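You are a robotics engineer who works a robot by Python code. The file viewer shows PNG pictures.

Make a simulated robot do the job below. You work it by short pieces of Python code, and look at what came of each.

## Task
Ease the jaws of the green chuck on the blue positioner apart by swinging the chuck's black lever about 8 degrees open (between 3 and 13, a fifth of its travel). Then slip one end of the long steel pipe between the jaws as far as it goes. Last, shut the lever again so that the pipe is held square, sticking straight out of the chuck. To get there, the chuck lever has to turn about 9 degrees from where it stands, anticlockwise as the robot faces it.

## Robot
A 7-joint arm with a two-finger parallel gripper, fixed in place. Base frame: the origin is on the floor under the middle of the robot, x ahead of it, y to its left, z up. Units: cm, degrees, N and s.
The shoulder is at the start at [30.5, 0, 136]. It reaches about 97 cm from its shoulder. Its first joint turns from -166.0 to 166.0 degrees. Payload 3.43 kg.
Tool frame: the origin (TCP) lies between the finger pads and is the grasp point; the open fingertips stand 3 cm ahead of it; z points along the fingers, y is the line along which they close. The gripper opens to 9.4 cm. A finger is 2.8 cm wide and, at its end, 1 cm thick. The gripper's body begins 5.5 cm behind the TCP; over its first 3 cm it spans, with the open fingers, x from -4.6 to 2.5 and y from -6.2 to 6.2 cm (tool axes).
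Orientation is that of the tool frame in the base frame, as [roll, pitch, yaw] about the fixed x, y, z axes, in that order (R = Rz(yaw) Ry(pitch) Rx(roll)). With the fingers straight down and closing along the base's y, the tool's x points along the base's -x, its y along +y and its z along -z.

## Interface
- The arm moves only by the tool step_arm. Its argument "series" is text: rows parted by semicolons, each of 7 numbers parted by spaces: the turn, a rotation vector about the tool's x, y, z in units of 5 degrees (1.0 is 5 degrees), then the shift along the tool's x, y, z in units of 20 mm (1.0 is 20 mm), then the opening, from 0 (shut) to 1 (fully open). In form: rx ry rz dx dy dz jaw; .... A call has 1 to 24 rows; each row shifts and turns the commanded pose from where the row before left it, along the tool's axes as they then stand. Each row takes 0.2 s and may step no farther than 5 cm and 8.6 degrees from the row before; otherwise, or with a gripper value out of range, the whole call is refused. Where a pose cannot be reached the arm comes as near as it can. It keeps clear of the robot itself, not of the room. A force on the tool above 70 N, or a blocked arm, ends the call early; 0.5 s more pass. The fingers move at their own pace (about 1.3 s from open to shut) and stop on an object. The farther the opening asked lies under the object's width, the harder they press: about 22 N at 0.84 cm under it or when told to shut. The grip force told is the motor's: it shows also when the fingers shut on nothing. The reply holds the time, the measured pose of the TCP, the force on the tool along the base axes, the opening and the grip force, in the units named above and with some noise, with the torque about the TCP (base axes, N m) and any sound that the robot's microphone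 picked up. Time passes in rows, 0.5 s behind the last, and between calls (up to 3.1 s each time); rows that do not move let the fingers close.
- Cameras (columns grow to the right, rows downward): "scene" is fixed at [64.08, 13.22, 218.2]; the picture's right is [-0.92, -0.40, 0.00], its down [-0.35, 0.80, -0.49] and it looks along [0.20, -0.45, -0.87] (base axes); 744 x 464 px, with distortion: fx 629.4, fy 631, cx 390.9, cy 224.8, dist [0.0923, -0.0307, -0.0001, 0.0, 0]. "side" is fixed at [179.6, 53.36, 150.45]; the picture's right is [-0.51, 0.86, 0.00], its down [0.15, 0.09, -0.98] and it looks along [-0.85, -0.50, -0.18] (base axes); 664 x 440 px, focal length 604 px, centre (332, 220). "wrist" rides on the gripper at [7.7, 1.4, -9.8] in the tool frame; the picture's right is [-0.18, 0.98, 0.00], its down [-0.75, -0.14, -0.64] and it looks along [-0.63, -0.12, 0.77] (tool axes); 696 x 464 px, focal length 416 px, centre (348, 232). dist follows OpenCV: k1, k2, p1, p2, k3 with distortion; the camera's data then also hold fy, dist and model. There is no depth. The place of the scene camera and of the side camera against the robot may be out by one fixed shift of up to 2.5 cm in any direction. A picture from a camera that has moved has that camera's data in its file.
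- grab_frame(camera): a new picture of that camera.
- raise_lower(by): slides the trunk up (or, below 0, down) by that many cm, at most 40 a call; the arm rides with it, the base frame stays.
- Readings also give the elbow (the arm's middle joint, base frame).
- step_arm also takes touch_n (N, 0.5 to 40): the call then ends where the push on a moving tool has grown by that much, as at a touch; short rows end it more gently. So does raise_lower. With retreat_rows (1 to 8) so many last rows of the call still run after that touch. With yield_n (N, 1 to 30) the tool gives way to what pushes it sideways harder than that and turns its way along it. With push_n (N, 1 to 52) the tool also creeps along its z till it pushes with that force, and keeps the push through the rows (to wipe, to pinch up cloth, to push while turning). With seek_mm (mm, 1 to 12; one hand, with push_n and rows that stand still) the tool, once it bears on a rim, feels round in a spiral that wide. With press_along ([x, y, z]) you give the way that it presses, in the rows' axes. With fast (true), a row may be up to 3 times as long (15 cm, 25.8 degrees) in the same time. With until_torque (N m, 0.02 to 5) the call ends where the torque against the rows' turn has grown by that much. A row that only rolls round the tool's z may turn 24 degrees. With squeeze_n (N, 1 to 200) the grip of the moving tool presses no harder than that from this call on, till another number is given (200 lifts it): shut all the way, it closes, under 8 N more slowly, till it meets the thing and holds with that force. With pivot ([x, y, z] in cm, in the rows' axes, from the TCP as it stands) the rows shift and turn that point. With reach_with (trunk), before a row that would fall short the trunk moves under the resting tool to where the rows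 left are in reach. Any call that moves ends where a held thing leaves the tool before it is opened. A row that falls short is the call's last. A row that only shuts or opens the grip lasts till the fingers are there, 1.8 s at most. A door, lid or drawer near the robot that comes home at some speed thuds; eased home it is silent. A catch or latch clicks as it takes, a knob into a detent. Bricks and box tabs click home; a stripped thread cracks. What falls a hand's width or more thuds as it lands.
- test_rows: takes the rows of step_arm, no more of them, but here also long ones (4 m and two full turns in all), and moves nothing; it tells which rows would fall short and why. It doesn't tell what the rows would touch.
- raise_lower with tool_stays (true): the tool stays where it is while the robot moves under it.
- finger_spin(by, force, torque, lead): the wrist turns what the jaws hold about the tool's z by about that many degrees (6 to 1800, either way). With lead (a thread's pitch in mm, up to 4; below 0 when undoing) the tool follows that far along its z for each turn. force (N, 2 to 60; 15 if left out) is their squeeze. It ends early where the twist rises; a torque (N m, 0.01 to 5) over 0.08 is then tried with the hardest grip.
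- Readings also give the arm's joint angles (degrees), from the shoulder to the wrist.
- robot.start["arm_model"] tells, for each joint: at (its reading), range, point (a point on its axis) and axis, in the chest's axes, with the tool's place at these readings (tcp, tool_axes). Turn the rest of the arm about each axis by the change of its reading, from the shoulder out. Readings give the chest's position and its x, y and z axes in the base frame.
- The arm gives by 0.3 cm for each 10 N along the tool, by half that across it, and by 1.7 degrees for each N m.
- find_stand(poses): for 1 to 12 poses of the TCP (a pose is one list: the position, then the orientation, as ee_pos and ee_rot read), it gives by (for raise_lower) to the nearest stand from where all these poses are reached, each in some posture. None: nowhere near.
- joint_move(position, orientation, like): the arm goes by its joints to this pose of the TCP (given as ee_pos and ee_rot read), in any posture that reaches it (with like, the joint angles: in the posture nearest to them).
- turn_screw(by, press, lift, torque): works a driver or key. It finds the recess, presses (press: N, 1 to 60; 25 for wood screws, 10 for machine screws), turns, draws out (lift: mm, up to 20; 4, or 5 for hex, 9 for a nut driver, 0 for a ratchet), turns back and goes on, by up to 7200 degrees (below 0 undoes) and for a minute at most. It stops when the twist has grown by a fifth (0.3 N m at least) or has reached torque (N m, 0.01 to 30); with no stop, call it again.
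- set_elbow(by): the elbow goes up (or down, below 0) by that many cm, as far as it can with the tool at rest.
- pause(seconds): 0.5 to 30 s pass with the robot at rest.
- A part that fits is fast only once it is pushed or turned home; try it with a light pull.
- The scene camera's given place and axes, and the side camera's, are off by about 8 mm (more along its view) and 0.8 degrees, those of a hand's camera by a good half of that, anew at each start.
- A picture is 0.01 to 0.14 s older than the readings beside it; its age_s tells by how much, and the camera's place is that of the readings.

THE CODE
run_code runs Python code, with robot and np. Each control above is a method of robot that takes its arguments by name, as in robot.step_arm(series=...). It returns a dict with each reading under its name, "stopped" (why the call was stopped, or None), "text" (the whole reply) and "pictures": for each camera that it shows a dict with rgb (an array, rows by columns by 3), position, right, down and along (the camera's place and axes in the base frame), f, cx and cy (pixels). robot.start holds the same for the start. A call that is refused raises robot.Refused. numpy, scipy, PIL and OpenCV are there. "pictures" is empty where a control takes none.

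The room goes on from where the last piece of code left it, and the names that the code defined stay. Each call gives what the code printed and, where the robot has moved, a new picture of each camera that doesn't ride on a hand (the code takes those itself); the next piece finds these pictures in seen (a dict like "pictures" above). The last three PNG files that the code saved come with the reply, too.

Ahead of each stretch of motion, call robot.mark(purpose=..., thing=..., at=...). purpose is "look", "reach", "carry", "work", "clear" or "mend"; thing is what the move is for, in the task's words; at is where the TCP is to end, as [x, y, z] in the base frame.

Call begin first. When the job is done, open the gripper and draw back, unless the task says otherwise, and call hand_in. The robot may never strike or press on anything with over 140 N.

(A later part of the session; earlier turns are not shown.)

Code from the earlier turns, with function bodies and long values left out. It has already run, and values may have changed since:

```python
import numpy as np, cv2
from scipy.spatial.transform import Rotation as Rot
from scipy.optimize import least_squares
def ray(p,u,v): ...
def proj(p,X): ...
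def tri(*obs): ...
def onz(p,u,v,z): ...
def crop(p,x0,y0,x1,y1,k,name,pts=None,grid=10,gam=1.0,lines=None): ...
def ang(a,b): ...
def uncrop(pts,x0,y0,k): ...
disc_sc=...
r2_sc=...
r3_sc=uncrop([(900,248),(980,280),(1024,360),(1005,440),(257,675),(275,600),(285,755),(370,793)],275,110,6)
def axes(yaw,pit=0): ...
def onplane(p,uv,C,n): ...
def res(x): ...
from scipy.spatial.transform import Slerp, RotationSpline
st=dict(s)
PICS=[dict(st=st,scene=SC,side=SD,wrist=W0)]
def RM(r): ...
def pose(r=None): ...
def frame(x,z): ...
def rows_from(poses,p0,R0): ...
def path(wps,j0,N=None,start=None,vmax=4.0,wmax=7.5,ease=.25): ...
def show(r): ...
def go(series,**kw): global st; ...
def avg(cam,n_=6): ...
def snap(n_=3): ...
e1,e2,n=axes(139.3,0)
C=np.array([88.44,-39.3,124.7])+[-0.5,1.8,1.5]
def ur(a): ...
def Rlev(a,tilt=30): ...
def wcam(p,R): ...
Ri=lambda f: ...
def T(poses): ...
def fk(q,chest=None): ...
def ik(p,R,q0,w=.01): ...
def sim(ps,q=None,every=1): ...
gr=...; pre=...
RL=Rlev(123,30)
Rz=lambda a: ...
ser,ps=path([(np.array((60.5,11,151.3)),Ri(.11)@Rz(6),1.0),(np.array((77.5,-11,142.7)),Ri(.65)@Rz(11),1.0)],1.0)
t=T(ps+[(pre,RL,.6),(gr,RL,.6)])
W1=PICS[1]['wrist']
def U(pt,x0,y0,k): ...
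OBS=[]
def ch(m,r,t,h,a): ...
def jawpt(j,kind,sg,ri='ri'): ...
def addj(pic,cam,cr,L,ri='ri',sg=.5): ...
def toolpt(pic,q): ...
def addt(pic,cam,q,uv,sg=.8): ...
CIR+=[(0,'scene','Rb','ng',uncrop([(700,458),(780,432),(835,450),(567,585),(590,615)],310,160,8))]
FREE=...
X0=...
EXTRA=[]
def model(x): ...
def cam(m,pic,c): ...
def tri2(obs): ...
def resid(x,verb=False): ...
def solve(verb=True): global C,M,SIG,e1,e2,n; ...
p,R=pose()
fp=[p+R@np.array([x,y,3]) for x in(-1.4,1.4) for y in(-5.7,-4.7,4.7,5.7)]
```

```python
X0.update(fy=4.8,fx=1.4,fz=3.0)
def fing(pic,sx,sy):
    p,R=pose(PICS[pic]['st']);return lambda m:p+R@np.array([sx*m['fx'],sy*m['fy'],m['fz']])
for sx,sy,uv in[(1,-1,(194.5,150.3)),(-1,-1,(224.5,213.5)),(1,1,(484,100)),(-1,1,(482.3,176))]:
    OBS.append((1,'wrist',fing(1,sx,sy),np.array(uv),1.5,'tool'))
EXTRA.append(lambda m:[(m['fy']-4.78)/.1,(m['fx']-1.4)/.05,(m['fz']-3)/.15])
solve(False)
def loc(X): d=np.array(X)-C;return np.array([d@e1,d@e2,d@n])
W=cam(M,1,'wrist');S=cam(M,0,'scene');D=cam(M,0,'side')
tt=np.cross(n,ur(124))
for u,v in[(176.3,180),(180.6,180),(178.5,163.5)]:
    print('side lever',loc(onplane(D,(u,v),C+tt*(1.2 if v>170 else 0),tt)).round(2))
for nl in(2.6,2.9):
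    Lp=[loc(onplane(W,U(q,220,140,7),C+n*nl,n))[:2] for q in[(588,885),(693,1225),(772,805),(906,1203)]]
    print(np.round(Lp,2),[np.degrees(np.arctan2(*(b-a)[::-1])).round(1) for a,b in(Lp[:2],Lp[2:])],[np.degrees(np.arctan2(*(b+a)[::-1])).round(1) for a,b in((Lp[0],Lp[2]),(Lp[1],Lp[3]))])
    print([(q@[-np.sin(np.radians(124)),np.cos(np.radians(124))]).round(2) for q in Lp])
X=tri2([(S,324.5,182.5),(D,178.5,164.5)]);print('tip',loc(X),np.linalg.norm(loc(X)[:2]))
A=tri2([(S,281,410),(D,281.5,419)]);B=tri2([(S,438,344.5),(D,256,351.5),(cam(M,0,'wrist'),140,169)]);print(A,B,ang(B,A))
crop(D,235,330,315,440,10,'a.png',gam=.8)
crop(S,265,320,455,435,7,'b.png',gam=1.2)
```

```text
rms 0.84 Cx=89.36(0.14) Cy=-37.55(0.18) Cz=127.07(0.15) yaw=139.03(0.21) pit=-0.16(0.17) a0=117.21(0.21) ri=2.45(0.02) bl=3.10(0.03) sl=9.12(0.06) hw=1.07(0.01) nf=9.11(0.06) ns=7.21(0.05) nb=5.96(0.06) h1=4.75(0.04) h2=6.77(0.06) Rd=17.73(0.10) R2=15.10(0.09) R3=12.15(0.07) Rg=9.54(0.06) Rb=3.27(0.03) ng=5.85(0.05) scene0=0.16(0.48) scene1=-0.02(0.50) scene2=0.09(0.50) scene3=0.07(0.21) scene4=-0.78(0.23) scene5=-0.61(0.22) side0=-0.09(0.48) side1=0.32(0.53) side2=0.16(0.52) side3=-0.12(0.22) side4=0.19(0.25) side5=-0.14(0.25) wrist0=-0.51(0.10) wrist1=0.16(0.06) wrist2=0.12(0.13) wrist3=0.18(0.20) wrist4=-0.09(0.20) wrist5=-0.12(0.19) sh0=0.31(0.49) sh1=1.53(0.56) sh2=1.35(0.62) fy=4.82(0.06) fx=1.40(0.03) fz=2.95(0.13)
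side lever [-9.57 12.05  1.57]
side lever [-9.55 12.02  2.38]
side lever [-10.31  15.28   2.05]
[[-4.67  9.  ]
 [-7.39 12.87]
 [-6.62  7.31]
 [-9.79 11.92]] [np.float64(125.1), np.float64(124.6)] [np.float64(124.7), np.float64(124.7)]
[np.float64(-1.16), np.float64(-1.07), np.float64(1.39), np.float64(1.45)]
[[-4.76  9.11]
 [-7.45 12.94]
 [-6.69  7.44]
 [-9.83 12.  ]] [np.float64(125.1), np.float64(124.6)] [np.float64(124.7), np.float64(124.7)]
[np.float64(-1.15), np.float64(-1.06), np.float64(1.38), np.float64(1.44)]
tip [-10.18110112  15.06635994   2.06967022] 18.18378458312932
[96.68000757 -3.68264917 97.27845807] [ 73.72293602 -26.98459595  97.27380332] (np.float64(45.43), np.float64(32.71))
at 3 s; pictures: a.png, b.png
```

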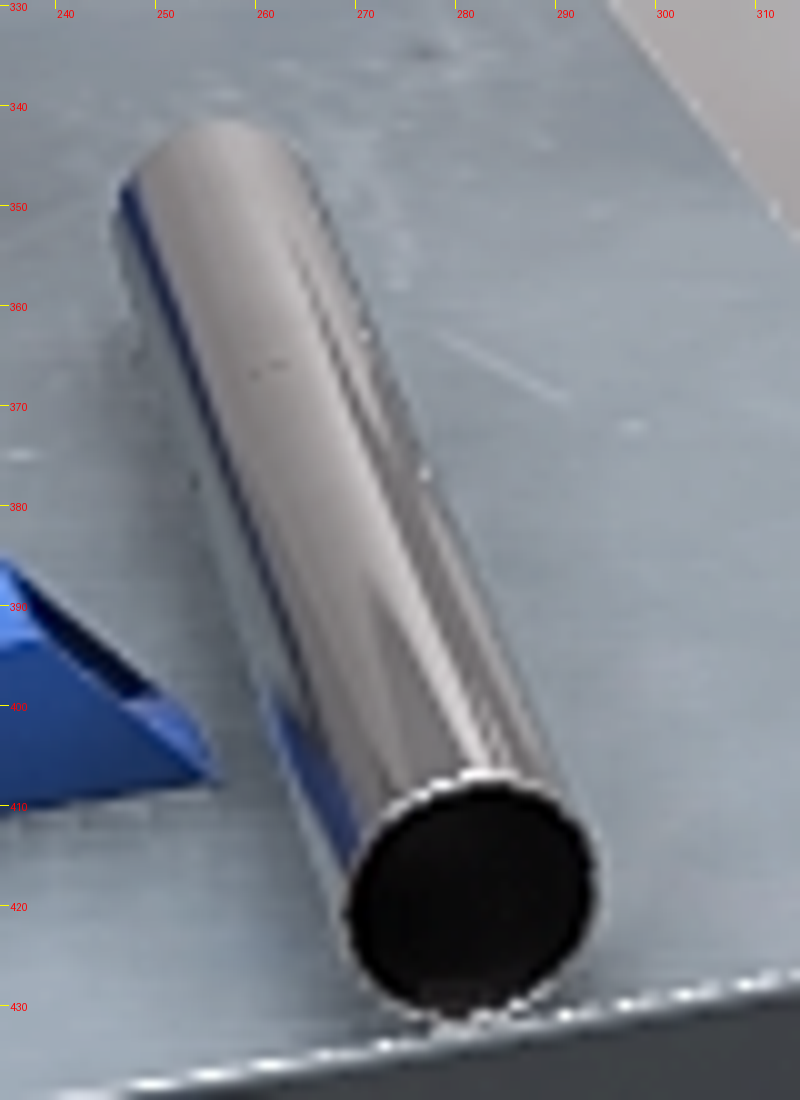

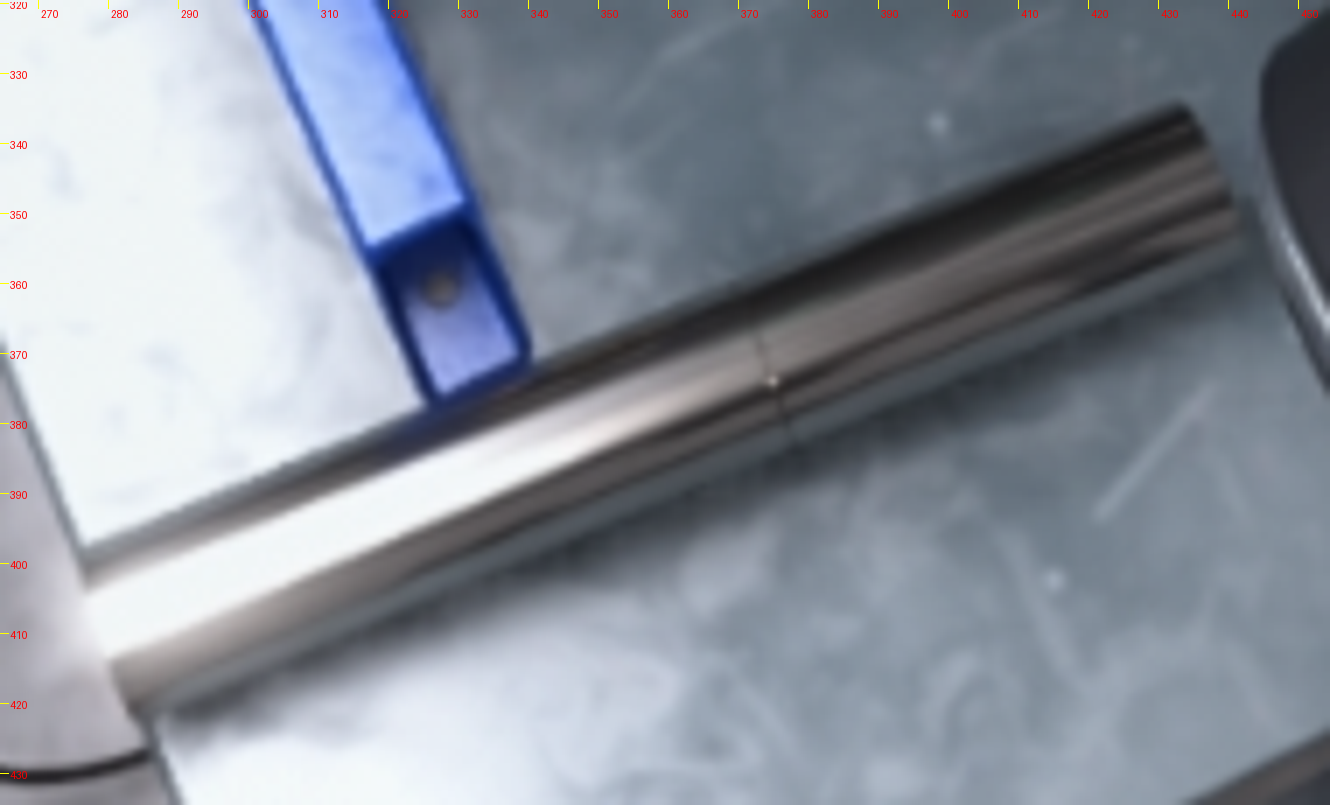

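```python
AL=124.7;RL=Rlev(AL,30);gr=C+ur(AL)*17.1+n*3.5;pre=C+ur(AL)*18.8+n*9.5
ser,ps=path([(pre,RL,.6)],1.0,vmax=3.5,wmax=6)
t=T(ps+[(gr,RL,.6),(C+ur(AL+9)*17.1+n*3.5,Rlev(AL+9,30),.6)]);print(len(ps),t)
if t.startswith('every'):
    robot.mark(purpose='reach',thing="chuck's black lever",at=gr.round(1).tolist())
    go(ser);print(ps[-1][0],Rot.from_matrix(ps[-1][1]).as_euler('xyz',degrees=True));d=snap(6)
    crop(d['side'],145,80,275,240,7,'a.png',gam=.7,pts=proj(cam(M,2,'side'),[toolpt(2,(0,y,3))(M) for y in(-3.3,3.3)]))
```

```text
6 every row is in reach
{'stopped': None, 'time': 5.7, 'ee_pos': [89.17, -22.82, 142.67], 'ee_rot': [-140.9, 24.3, 157.3], 'wrist_force': [-0.9, 0.1, 0.9], 'wrist_torque': [0.0, 0.03, -0.03], 'grip_width': 5.59, 'grip_force': 0.0, 'joint angles': [50.7, 117.9, -91.8, 84.3, -103.4, 110.9, -123.5], 'elbow': [56.22, -25.02, 155.0], 'chest position': [30.71, -0.0, 135.95]}
{"joints allow a turn about the tool's z of": [290.0, -40.0]}
[ 89.17317766 -23.2158221  142.50006979] [-141.30032544   24.42593697  157.2504197 ]
pic 2
at 6 s; pictures: scene, side, w.png, a.png
```

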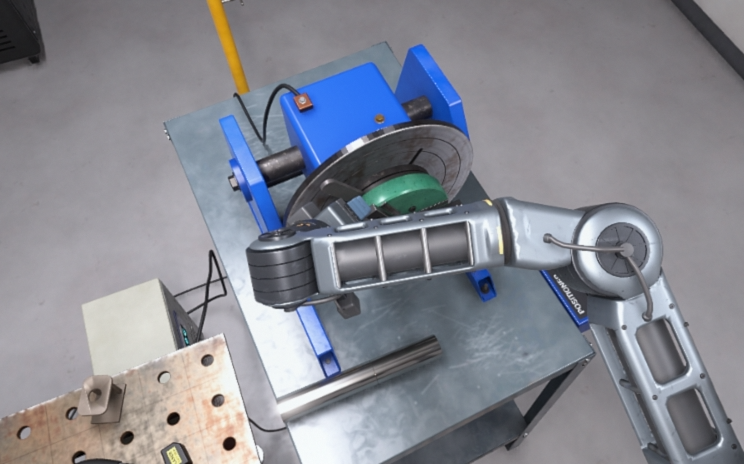

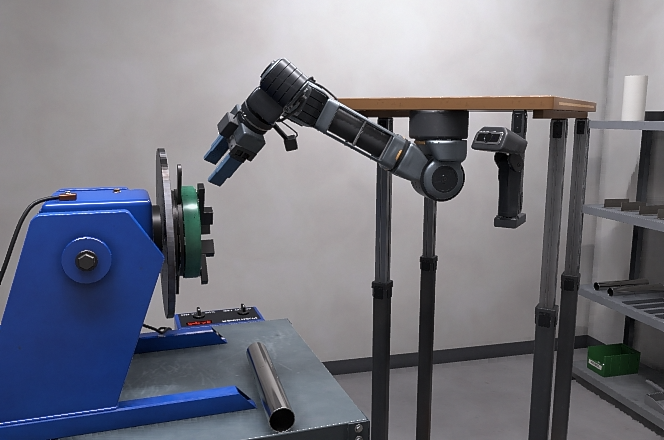

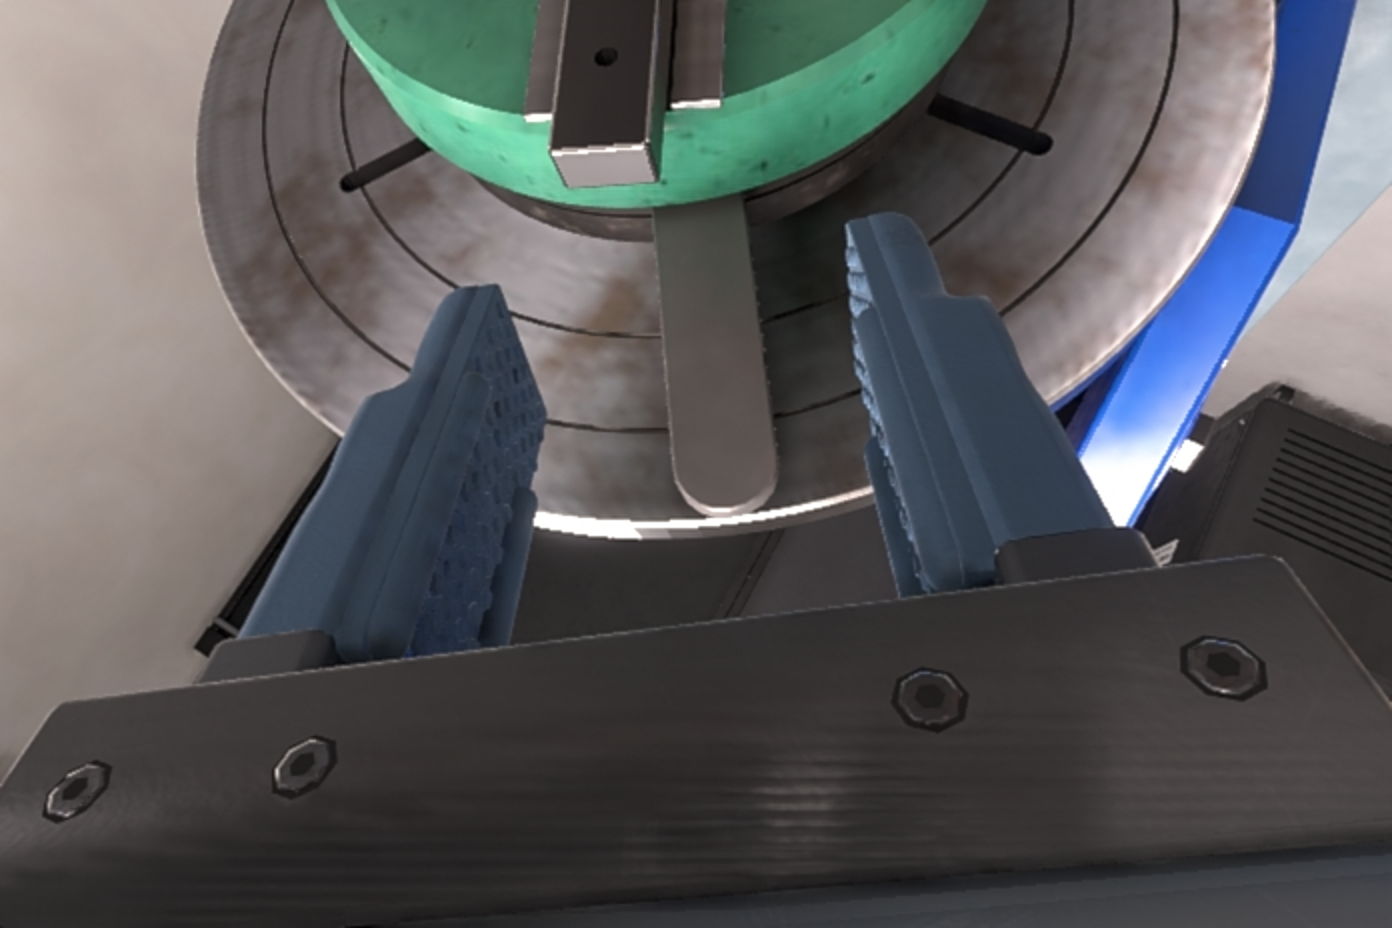

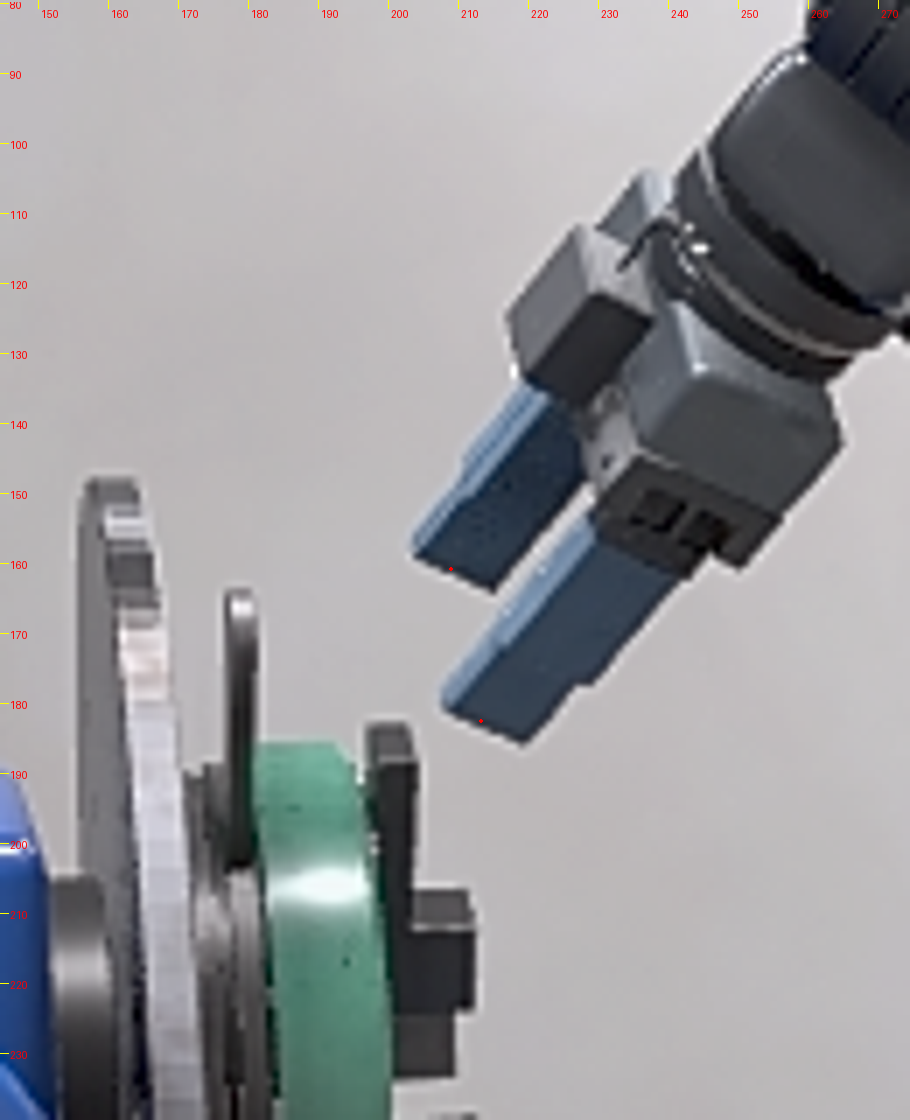

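```python
print([robot.grab_frame(camera='wrist')['pictures']['wrist']['position'].tolist() for _ in range(4)])
for i,d in enumerate(PICS):
    p,R=pose(d['st']);w=d['wrist'];f=fk(d['st']['joint angles'],d['st'])
    print(i,(R.T@(w['position']-p)).round(2),(R.T@w['along']).round(4),(R.T@w['right']).round(4),'fk-meas',(f[0]-p).round(2),np.degrees(Rot.from_matrix(f[1]@R.T).as_rotvec()).round(2))
print(st['text'])
W2=cam(M,2,'wrist')
def circ(r,h): return np.array([C+ur(a)*r+n*h for a in range(0,361,3)])
pts=np.r_[proj(W2,circ(M['R2'],0)),proj(W2,circ(M['R3'],0)),proj(W2,circ(M['Rg'],M['ng'])),proj(W2,[jawpt(0,k,g)(M) for k,g in(('so',1),('so',-1),('h2',0))]),proj(W2,[ch(M,r,t,2.4,AL) for r in range(11,18) for t in(-1.26,1.26)])]
crop(W2,220,0,460,280,4,'a.png',pts=pts,gam=.7)
```

```text
[[82.78, -12.33, 145.37], [82.78, -12.33, 145.37], [82.78, -12.33, 145.37], [82.78, -12.33, 145.37]]
0 [ 7.76  1.66 -9.66] [-0.6296 -0.1178  0.768 ] [-1.832e-01  9.831e-01  6.000e-04] fk-meas [-0.21 -0.01  0.22] [0.02 0.13 0.04]
1 [ 7.82  1.44 -9.76] [-0.631  -0.1182  0.7667] [-0.184   0.9828  0.    ] fk-meas [-0.23  0.03  0.14] [-0.05 -0.04  0.03]
2 [ 7.95  1.46 -9.63] [-0.6309 -0.1146  0.7673] [-0.1825  0.9832 -0.0032] fk-meas [-0.28 -0.01  0.11] [ 0.1  -0.09  0.06]
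time: 5.7
ee_pos: [89.17, -22.82, 142.67]
ee_rot: [-140.9, 24.3, 157.3]
wrist_force: [-0.9, 0.1, 0.9]
wrist_torque: [0.0, 0.03, -0.03]
grip_width: 5.59
grip_force: 0.0
joint angles: [50.7, 117.9, -91.8, 84.3, -103.4, 110.9, -123.5]
elbow: [56.22, -25.02, 155.0]
joints allow a turn about the tool's z of: [290.0, -40.0]
trunk travel left (down, up): [-47.5, 1.5]
chest position: [30.71, -0.0, 135.95]
chest axes: [[1.0, 0.0, -0.0016], [0.0, 1.0, 0.0003], [0.0016, -0.0003, 1.0]]
at 6 s; pictures: a.png
```

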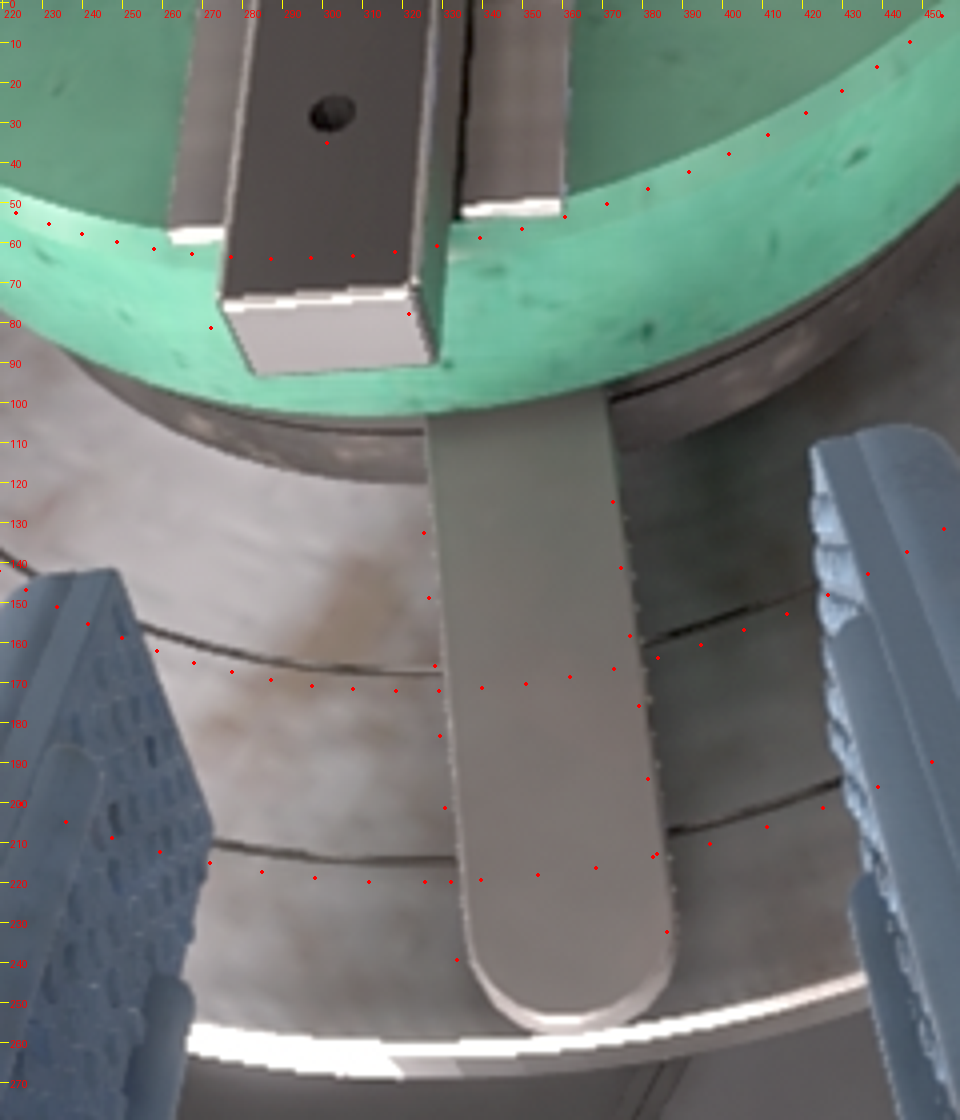

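```python
addj(2,'wrist',(220,0,4),[(0,'so',1,219,303),(0,'so',-1,415,291),(0,'h2',0,332,113)],sg=.8)
CIR+=[(2,'wrist','R3',None,np.r_[uncrop([(150,630),(300,664),(430,674),(660,641),(790,596)],220,0,4),uncrop([(341,90),(390,225),(1072,20),(1005,180)],0,0,2)])]
CIR+=[(2,'wrist','R2',None,np.r_[uncrop([(225,843),(350,859),(450,857),(680,830),(830,782)],220,0,4),uncrop([(264,110),(300,265),(1176,20),(1110,205)],0,0,2)])]
addt(2,'side',(0,-3.3,3),U((452,571),145,80,7));addt(2,'side',(0,3.3,3),U((484,724),145,80,7))
X0.update(al=124.7,lw=1.26,nl=2.4)
LEV=[(1,'wrist',-1,uncrop([(588,885),(693,1225)],220,140,7),'al'),(1,'wrist',1,uncrop([(772,805),(906,1203)],220,140,7),'al'),
     (2,'wrist',-1,uncrop([(425,425),(466,930)],220,0,4),'al'),(2,'wrist',1,uncrop([(608,400),(674,900)],220,0,4),'al')]
def levres(m):
    r=[]
    for pic,c,g,uvs,an in LEV:
        a,b=proj(cam(m,pic,c),[ch(m,q,g*m['lw'],m['nl'],m[an]) for q in(10,16)]);t=(b-a)/np.linalg.norm(b-a)
        r+=[((uv-a)[0]*t[1]-(uv-a)[1]*t[0])/.7 for uv in uvs]
    r.append((proj(cam(m,0,'side'),ch(m,15.3,1.26,m['nl'],m['al']))[0,0]-180.6)/.5)
    return r
EXTRA.append(levres)
solve(True)
```

```text
1 wrist 0bi1 [-1.04  0.88]
1 wrist 0bi-1 [1.05 0.13]
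1 wrist 0bo-1 [-0.41 -1.06]
0 scene 0so1 [-0.92 -0.27]
0 scene 0bo1 [-2.12  0.11]
0 side tool [0.36 0.43]
0 side tool [-0.01  0.56]
1 side tool [-0.34 -0.98]
1 side tool [-0.32 -0.89]
1 wrist tool [ 0.21 -0.58]
1 wrist tool [0.53 0.94]
1 wrist tool [ 0.6  -0.49]
1 wrist tool [ 0.48 -0.77]
2 wrist 0so1 [48.17 -4.54]
2 wrist 0so-1 [-50.    2.2]
2 side tool [-0.26 -1.01]
2 side tool [-0.46 -1.07]
0 scene Rd [-0.6 -0.8 -0.5 -0.6 -0.2 -0.4 -0.5  0.5  0.9  0.2 -0.7 -0.9 -0.1  0.3
 -0.1 -1.3  0.2  0.9  0.8  0.5 -0.3 -0.5 -0.4]
0 scene R2 [-0.4 -0.2 -0.3 -0.5 -0.2  1.1  0.7 -0.6 -0.5 -0.6  0.3 -0.1]
0 scene R3 [-0.   0.2 -0.3  0.1 -0.2 -0.3 -0.4  0.2]
1 wrist Rd [-0.6  1.6  2.8  0.4 -0.   0.1 -0.1 -1.5  0.4 -0.2  0.6]
1 wrist R3 [ 0.4  0.4  0.5  0.4 -0.2 -0.1  0.8 -0.5  0.5 -0.3]
1 wrist R2 [-0.  -0.2 -0.1 -0.6 -0.4 -0.5]
1 wrist Rg [ 1.3 -0.4 -0.5 -0.3  0.1 -1.3  0.5 -0.1 -0.4  0.2]
1 wrist Rb [ 0.  -0.3 -0.7 -0.   0.4  0.   0.3 -0.5]
0 scene Rg [-0.4 -0.4  0.1  0.5  0.4  0.5  0.2 -0.   0.1  0.2]
0 scene Rb [ 0.3 -0.   0.4 -0.1  0.7]
2 wrist R3 [ 0.2  0.4 -0.4 -0.4 -0.3 -0.5  2.1 -0.1 -2. ]
2 wrist R2 [ 0.5  0.1  0.9  0.   0.8 -0.5 -0.6  0.2  0.1]
free [ 44.4 -38.2  94.6] [ 0.2  0.8 -0.5 -0.2]
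free [84.3  7.8 94.4] [ 0.7  0.3 -0.6  0.4]
free [ 91.8 -13.1  95. ] [ 0.   0.1 -0.  -0. ]
free [156.2 -55.6  94.3] [-1.   0.8 -1.3  0.1]
extra [-1.1 -0.8 -0.6]
extra [-0.8 -0.4  0.3  0.   0.3  0.3 -0.4  0.1 -0.2]
rms 5.0 Cx=89.17(0.07) Cy=-37.41(0.11) Cz=126.90(0.09) yaw=138.82(0.11) pit=0.13(0.12) a0=117.16(0.21) ri=2.42(0.02) bl=3.07(0.03) sl=9.04(0.04) hw=1.04(0.01) nf=8.96(0.03) ns=7.09(0.03) nb=5.84(0.05) h1=4.70(0.04) h2=6.69(0.04) Rd=17.53(0.05) R2=14.90(0.05) R3=12.03(0.04) Rg=9.45(0.03) Rb=3.23(0.02) ng=5.75(0.03) scene0=0.42(0.49) scene1=-0.20(0.49) scene2=-0.26(0.50) scene3=0.33(0.20) scene4=-0.59(0.20) scene5=-0.82(0.14) side0=-0.27(0.48) side1=0.40(0.52) side2=0.44(0.54) side3=-0.02(0.20) side4=0.38(0.23) side5=-0.38(0.22) wrist0=-0.85(0.06) wrist1=0.08(0.05) wrist2=0.41(0.10) wrist3=0.08(0.18) wrist4=0.40(0.11) wrist5=-0.05(0.09) sh0=0.66(0.48) sh1=0.89(0.51) sh2=0.75(0.53) fy=4.67(0.05) fx=1.36(0.03) fz=2.91(0.13) al=124.73(0.21) lw=1.24(0.02) nl=2.22(0.11)
at 6 s; pictures: none, as the robot has not moved
```

```python
OBS[:]=[o for o in OBS if not(o[0]==2 and o[1]=='wrist')]
addj(2,'wrist',(220,0,4),[(0,'so',-1,219,303),(0,'so',1,415,291),(0,'h2',0,332,113)],sg=.8)
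_cam=cam
def cam(m,pic,c):
    p=_cam(m,pic,c)
    if c=='wrist' and f'p{pic}_0' in m:
        p['position']=p['position']+[m[f'p{pic}_{k}'] for k in range(3)]
        Q=Rot.from_rotvec(np.radians([m[f'p{pic}_{k}'] for k in range(3,6)])).as_matrix()
        for k in('right','down','along'): p[k]=Q@p[k]
    return p
def addnoise(pic):
    for k in range(6): X0[f'p{pic}_{k}']=0.
    EXTRA.append(lambda m:[m[f'p{pic}_{k}']/(.1 if k<3 else .15) for k in range(6)])
addnoise(1);addnoise(2)
solve(False)
p,R=pose();print(loc(p),np.degrees(np.arctan2(loc(p)[1],loc(p)[0])))
```

```text
rms 0.85 Cx=89.33(0.11) Cy=-37.51(0.13) Cz=127.08(0.11) yaw=138.99(0.21) pit=-0.17(0.16) a0=117.19(0.21) ri=2.44(0.02) bl=3.09(0.03) sl=9.11(0.05) hw=1.06(0.01) nf=9.06(0.05) ns=7.17(0.04) nb=5.92(0.06) h1=4.74(0.04) h2=6.74(0.05) Rd=17.68(0.08) R2=15.03(0.07) R3=12.14(0.06) Rg=9.52(0.05) Rb=3.26(0.03) ng=5.82(0.04) scene0=0.18(0.47) scene1=-0.04(0.50) scene2=-0.02(0.49) scene3=0.11(0.21) scene4=-0.79(0.22) scene5=-0.66(0.21) side0=-0.09(0.46) side1=0.30(0.53) side2=0.26(0.52) side3=-0.13(0.21) side4=0.22(0.23) side5=-0.22(0.24) wrist0=-0.60(0.11) wrist1=0.07(0.09) wrist2=0.16(0.13) wrist3=0.13(0.19) wrist4=-0.18(0.20) wrist5=-0.14(0.19) sh0=0.38(0.47) sh1=1.37(0.54) sh2=1.19(0.57) fy=4.78(0.05) fx=1.39(0.03) fz=2.93(0.12) al=124.75(0.22) lw=1.25(0.02) nl=2.29(0.11) p1_0=0.02(0.08) p1_1=0.06(0.08) p1_2=-0.06(0.08) p1_3=0.04(0.11) p1_4=0.08(0.13) p1_5=-0.08(0.13) p2_0=0.03(0.08) p2_1=-0.06(0.08) p2_2=0.08(0.08) p2_3=-0.08(0.13) p2_4=-0.04(0.13) p2_5=0.16(0.14)
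[-10.97920124  15.61803882   9.7119073 ] 125.10653073124833
at 6 s; pictures: none, as the robot has not moved
```

```python
AL=124.75;RL=Rlev(AL,30);gr=C+ur(AL)*17.1+n*3.5
ser,ps=path([(gr,RL,.5)],.6,vmax=1.8)
robot.mark(purpose='reach',thing="chuck's black lever",at=gr.round(1).tolist())
go(ser+'; 0 0 0 0 0 0 0');d=snap(4)
def pol():
    p,R=pose();l=loc(p);print('tcp r,ang,n',np.hypot(*l[:2]).round(2),np.degrees(np.arctan2(l[1],l[0])).round(2),l[2].round(2),'tool ang',(np.degrees(np.arctan2(R[:,1]@e2,R[:,1]@e1))%360-90).round(2))
    a=np.degrees(np.arctan2(l[1],l[0]));F=np.array(st['wrist_force']);print('F r,t,n',np.round([F@ur(a),F@ur(a+90),F@n],1))
pol()
crop(d['side'],145,80,275,240,6,'a.png',gam=.7)
```

```text
{'stopped': None, 'time': 8.1, 'ee_pos': [93.08, -28.02, 141.07], 'ee_rot': [-141.6, 24.2, 157.0], 'wrist_force': [3.5, 3.0, -0.1], 'wrist_torque': [0.0, 0.05, 0.02], 'grip_width': 2.83, 'grip_force': 21.7, 'joint angles': [48.4, 115.2, -95.9, 73.0, -107.3, 104.9, -131.4], 'elbow': [57.51, -24.77, 152.89], 'chest position': [30.85, -0.1, 136.03]}
{"joints allow a turn about the tool's z of": [300.0, -40.0]}
pic 3
tcp r,ang,n 16.99 124.5 3.35 tool ang 124.51
F r,t,n [ 2.5  3.8 -0.7]
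at 8 s; pictures: scene, side, w.png, a.png
```

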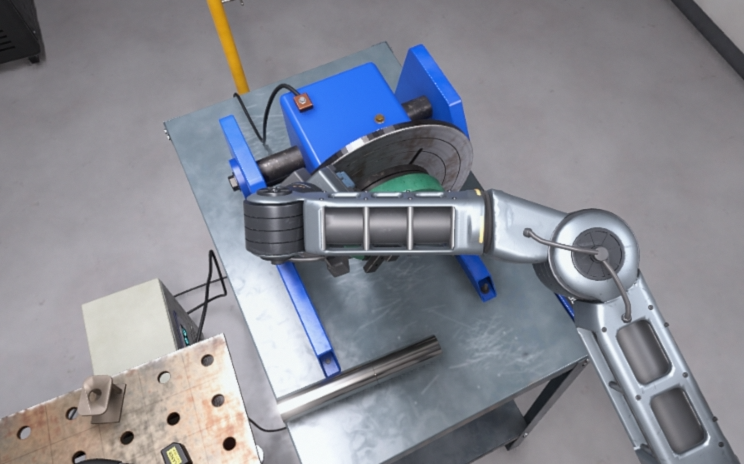

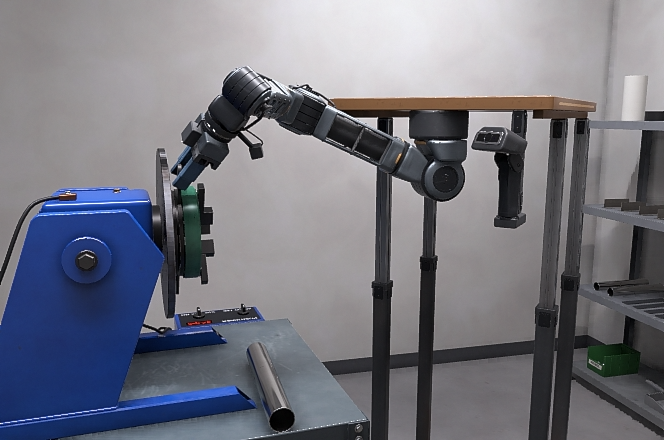

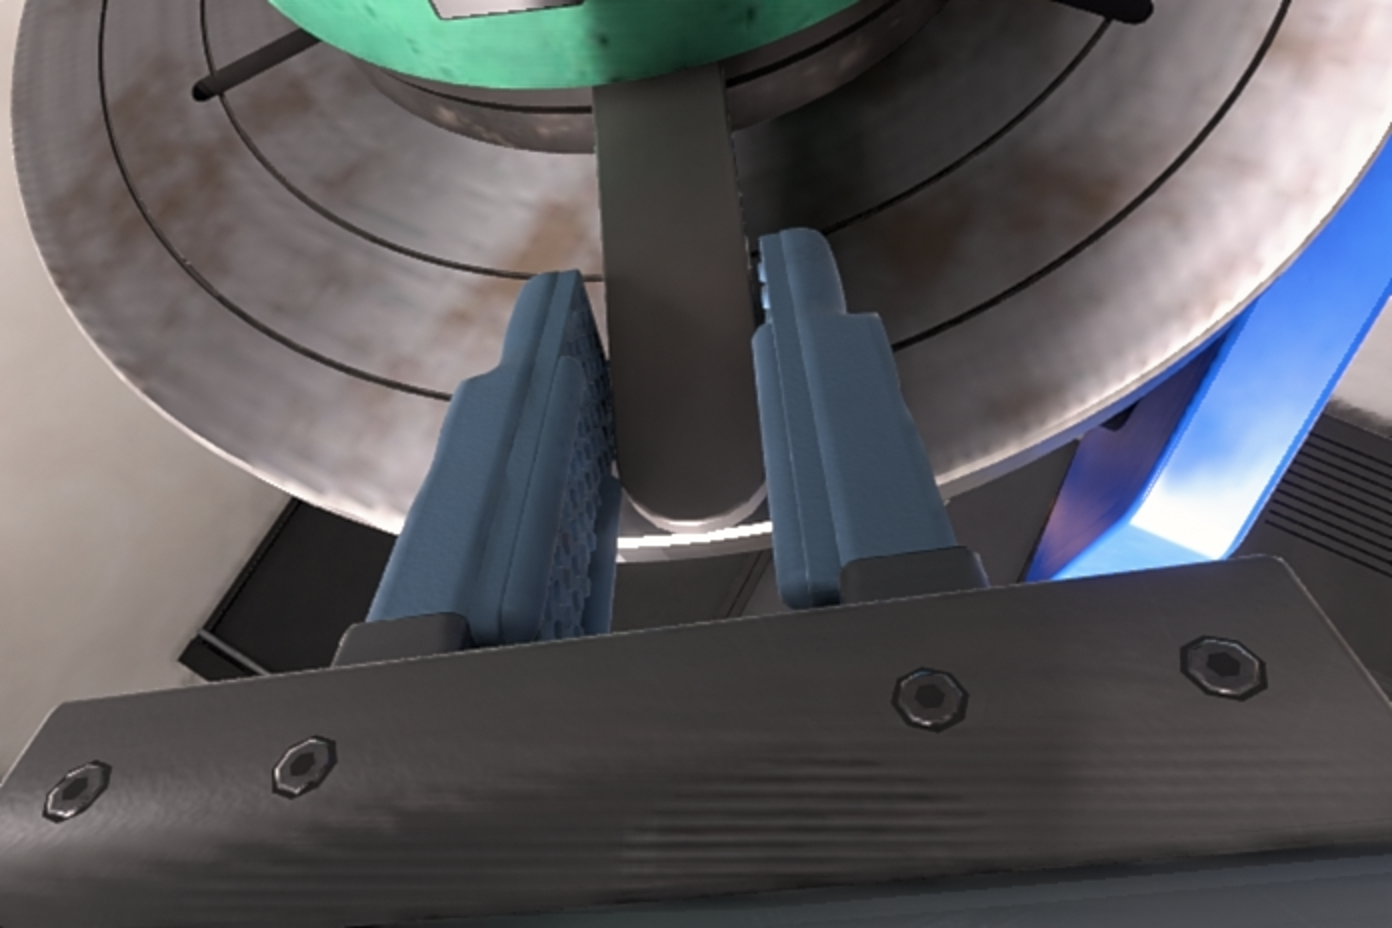

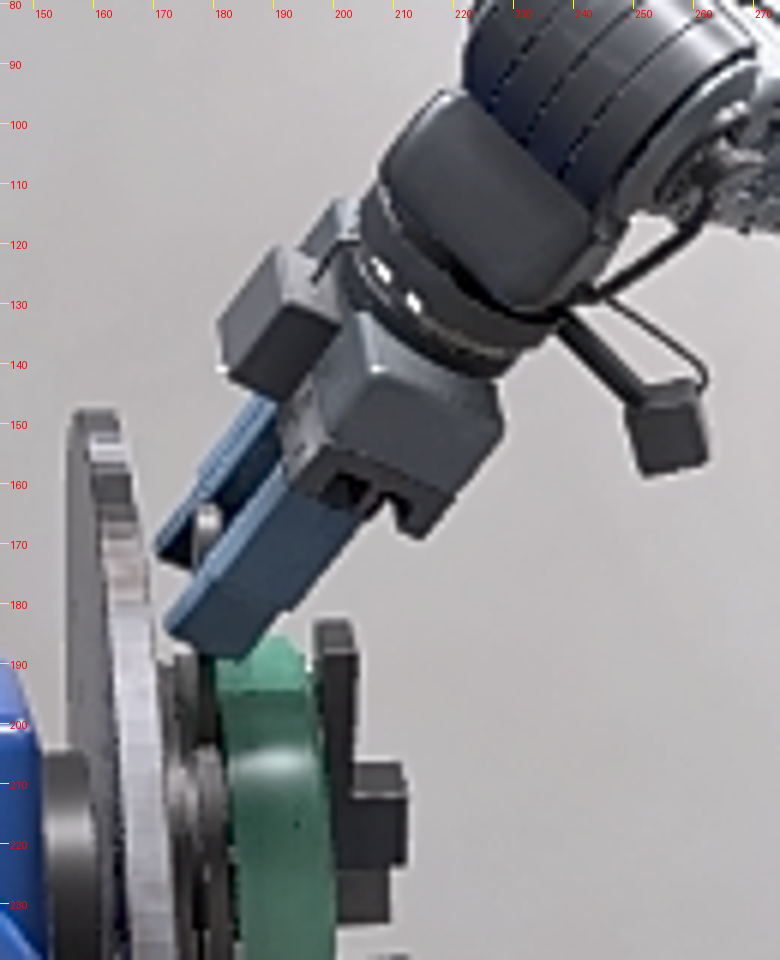

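```python
def arc(deg,N,j=0):
    p,R=pose();out=[]
    for a in np.linspace(0,deg,N+1)[1:]:
        Q=Rot.from_rotvec(n*np.radians(a)).as_matrix();out.append((C+Q@(p-C),Q@R,j))
    return rows_from(out,p,R),out
ser,ps=arc(9.4,6)
robot.mark(purpose='work',thing="chuck's black lever",at=ps[-1][0].round(1).tolist())
go(ser,touch_n=35);d=snap(4);pol();print(st['text'])
crop(d['side'],150,140,230,325,6,'a.png',gam=.7)
```

```text
{'stopped': None, 'time': 9.7, 'ee_pos': [94.58, -26.44, 139.4], 'ee_rot': [-131.6, 21.4, 160.7], 'wrist_force': [2.2, 1.0, 3.0], 'wrist_torque': [-0.05, -0.06, -0.01], 'grip_width': 2.74, 'grip_force': 22.0, 'joint angles': [41.9, 114.5, -102.5, 69.5, -111.0, 108.4, -133.8], 'elbow': [60.4, -22.05, 152.11], 'chest position': [30.82, -0.09, 136.04]}
{"joints allow a turn about the tool's z of": [310.0, -40.0]}
pic 4
tcp r,ang,n 17.06 133.74 3.26 tool ang 134.13
F r,t,n [ 3.7 -0.5 -1. ]
time: 9.7
ee_pos: [94.58, -26.44, 139.4]
ee_rot: [-131.6, 21.4, 160.7]
wrist_force: [2.2, 1.0, 3.0]
wrist_torque: [-0.05, -0.06, -0.01]
grip_width: 2.74
grip_force: 22.0
joint angles: [41.9, 114.5, -102.5, 69.5, -111.0, 108.4, -133.8]
elbow: [60.4, -22.05, 152.11]
joints allow a turn about the tool's z of: [310.0, -40.0]
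trunk travel left (down, up): [-47.5, 1.5]
chest position: [30.82, -0.09, 136.04]
chest axes: [[1.0, 0.0, -0.0016], [0.0, 1.0, 0.0001], [0.0016, -0.0001, 1.0]]
at 10 s; pictures: scene, side, w.png, a.png
```

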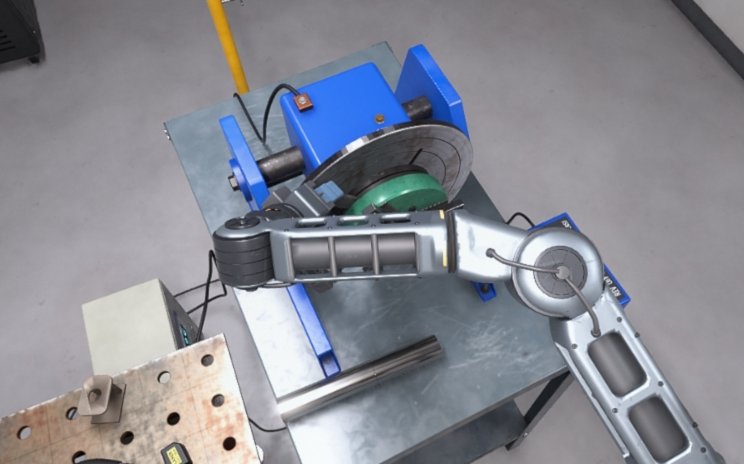

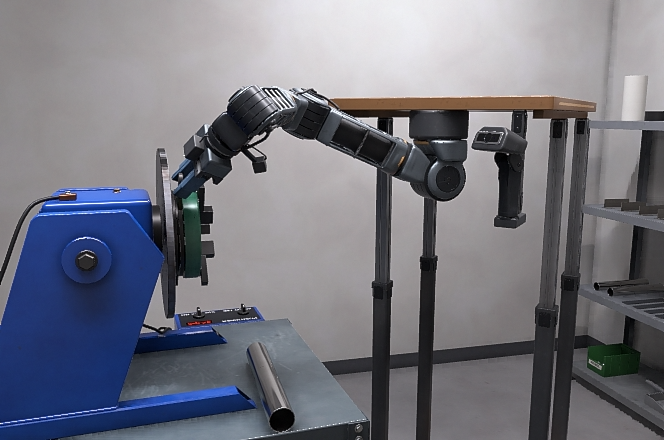

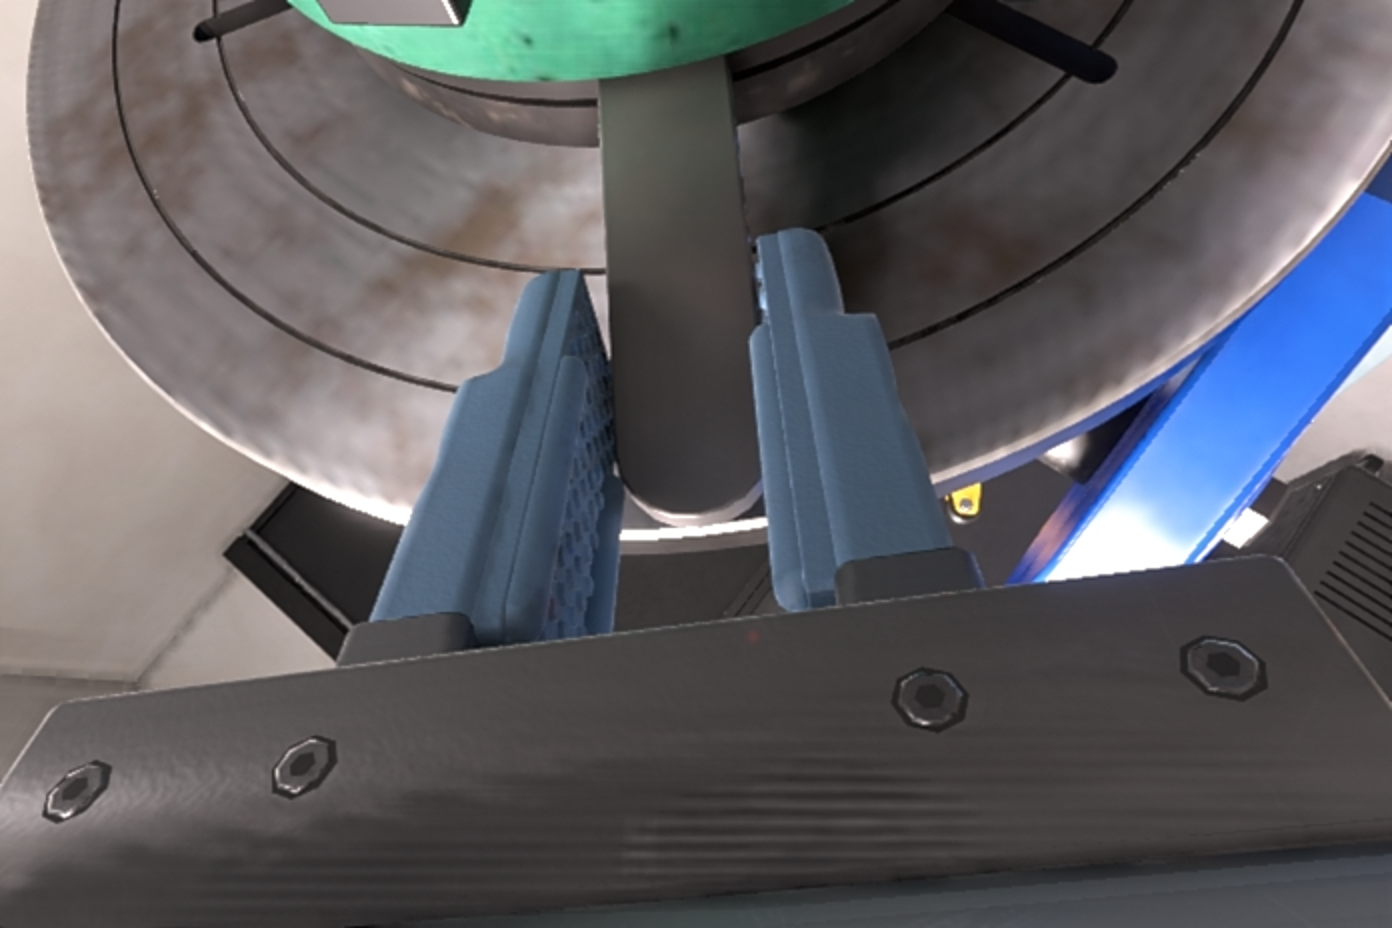

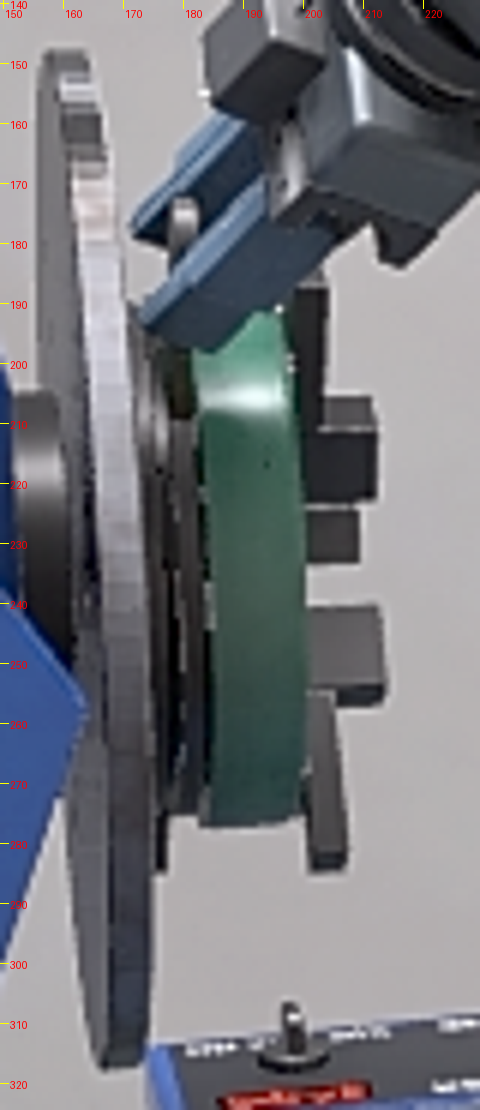

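```python
S=cam(M,4,'scene');D=cam(M,4,'side')
def cyl_lines(p,A,B,r):
    a=(B-A)/np.linalg.norm(B-A);v=p['position']-A;v=v-a*(v@a);dist=np.linalg.norm(v);v/=dist;w=np.cross(a,v);c=r/dist;sn=np.sqrt(1-c*c)
    L=[proj(p,np.linspace(A,B,12)+r*(c*v+g*sn*w)) for g in(-1,1)]
    th=np.radians(np.arange(0,361,10))
    return L+[proj(p,E+r*(np.outer(np.cos(th),v)+np.outer(np.sin(th),w))) for E in(A,B)]
A=tri2([(S,279.5,410.5),(D,281.6,419.1)]);B=tri2([(S,438,344.7),(D,255.8,351.3)]);print(A,B,ang(B,A))
crop(D,235,330,315,440,9,'a.png',gam=.8,lines=cyl_lines(D,A,B,2.35))
crop(S,265,320,455,435,7,'b.png',gam=1.2,lines=cyl_lines(S,A,B,2.35))
PM=(A+B)/2;pa=(A-B);pa[2]=0;pa/=np.linalg.norm(pa)
for uv in[(326,378),(340.5,371.5)]:
    q=onz(S,*uv,95)-PM;print('foot',q@pa,q@np.cross(pa,[0,0,1]))
p,R=pose()
for sg in(-1,1):
    RP=frame(sg*pa,[0,0,-1]);RI=frame(n,[0,0,-1])
    sl=Slerp([0,1],Rot.from_matrix([R,RP]))
    wp=[(p+n*5+ur(134)*1.5,R,.6),(C-e1*14+n*16+e2*5,Ri(.3),.8),(PM+[0,0,14],Ri(1),.85)]
    ser,ps=path(wp,.55)
    ps2=path([(PM,RP,.85),(PM+[0,0,8],RP,0),(C+n*28,RI,0),(C+n*16,RI,0)],.85,start=ps[-1][:2])[1]
    print(sg,len(ps),T(ps[1::2]+[ps[-1]]+ps2[2::3]));sim(ps+ps2,every=4)
```

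```text
[96.88590427 -3.56265589 97.41142539] [ 73.60089805 -27.09717344  97.23799506] (np.float64(45.31), np.float64(33.11))
foot 6.406965446670732 3.0687404605306345
foot 3.303925846833083 3.167429035876042
-1 15 would fall short: row 6, 7, 8, 9, 10, 11, 12 (row 6: joint 7 at its end (1 is at the shoulder); short by 0.6 cm and 2.0 degrees; another posture of the arm reaches the last pose; with reach_with the robot looks for a place from which the rows are in reach)
0 [  42.  115. -102.   72. -110.  110. -132.] 0.0 elbow [ 61. -22. 152.]
4 [  50.  114.  -93.   96. -101.  109. -129.] 0.0 elbow [ 57. -26. 152.]
8 [  57.  102.  -92.  104.  -99.   95. -151.] 0.0 elbow [ 55. -31. 145.]
12 [  59.  101. -104.  103.  -90.   75. -172.] 3.06 elbow [ 54. -32. 143.]
16 [  55.  104. -118.  104.  -90.   60. -172.] 5.25 elbow [ 56. -30. 144.]
20 [  46.  103. -134.   98.  -90.   45. -172.] 4.45 elbow [ 60. -27. 142.]
24 [  58.   98. -109.  101.  -90.   70. -172.] 3.21 elbow [ 55. -32. 140.]
28 [  67.   99.  -95.  108.  -83.   82. -152.] 0.0 elbow [ 50. -35. 142.]
32 [  79.  107.  -88.  119.  -74.   83. -125.] 0.0 elbow [ 42. -37. 148.]
36 [  86.  112.  -86.  122.  -69.   82. -103.] 0.0 elbow [ 37. -37. 151.]
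40 [  80.  109.  -90.  106.  -71.   85. -114.] 0.0 elbow [ 41. -37. 150.]
42 [  78.  109.  -91.  100.  -72.   86. -118.] 0.0 elbow [ 43. -37. 149.]
1 19 every row is in reach
0 [  42.  115. -102.   72. -110.  110. -132.] 0.0 elbow [ 61. -22. 152.]
4 [  43.  118. -102.   82.  -96.  115. -106.] 0.0 elbow [ 60. -22. 154.]
8 [  45.  110. -100.   85.  -85.  111.  -68.] 0.0 elbow [ 60. -25. 149.]
12 [ 51. 101. -98.  89. -83.  99. -38.] 0.0 elbow [ 58. -29. 144.]
16 [ 58.  94. -98.  94. -87.  85. -15.] 0.0 elbow [ 55. -32. 138.]
20 [  59.   88. -101.   95.  -93.   79.   -9.] 0.0 elbow [ 55. -33. 134.]
24 [  58.   81. -107.   90.  -99.   73.  -11.] 0.0 elbow [ 55. -32. 129.]
28 [  60.   89. -100.   95.  -92.   80.  -16.] 0.0 elbow [ 54. -33. 135.]
32 [ 67.  96. -94. 106. -85.  85. -40.] 0.0 elbow [ 50. -35. 140.]
36 [ 76. 100. -85. 118. -79.  90. -65.] 0.0 elbow [ 44. -38. 143.]
40 [ 83.  99. -78. 123. -76.  95. -93.] 0.0 elbow [ 39. -39. 143.]
44 [  81.   98.  -80.  110.  -79.   97. -108.] 0.0 elbow [ 41. -39. 143.]
47 [  77.   98.  -81.  100.  -80.   97. -115.] 0.0 elbow [ 43. -38. 142.]
at 10 s; pictures: scene, side, a.png, b.png
```

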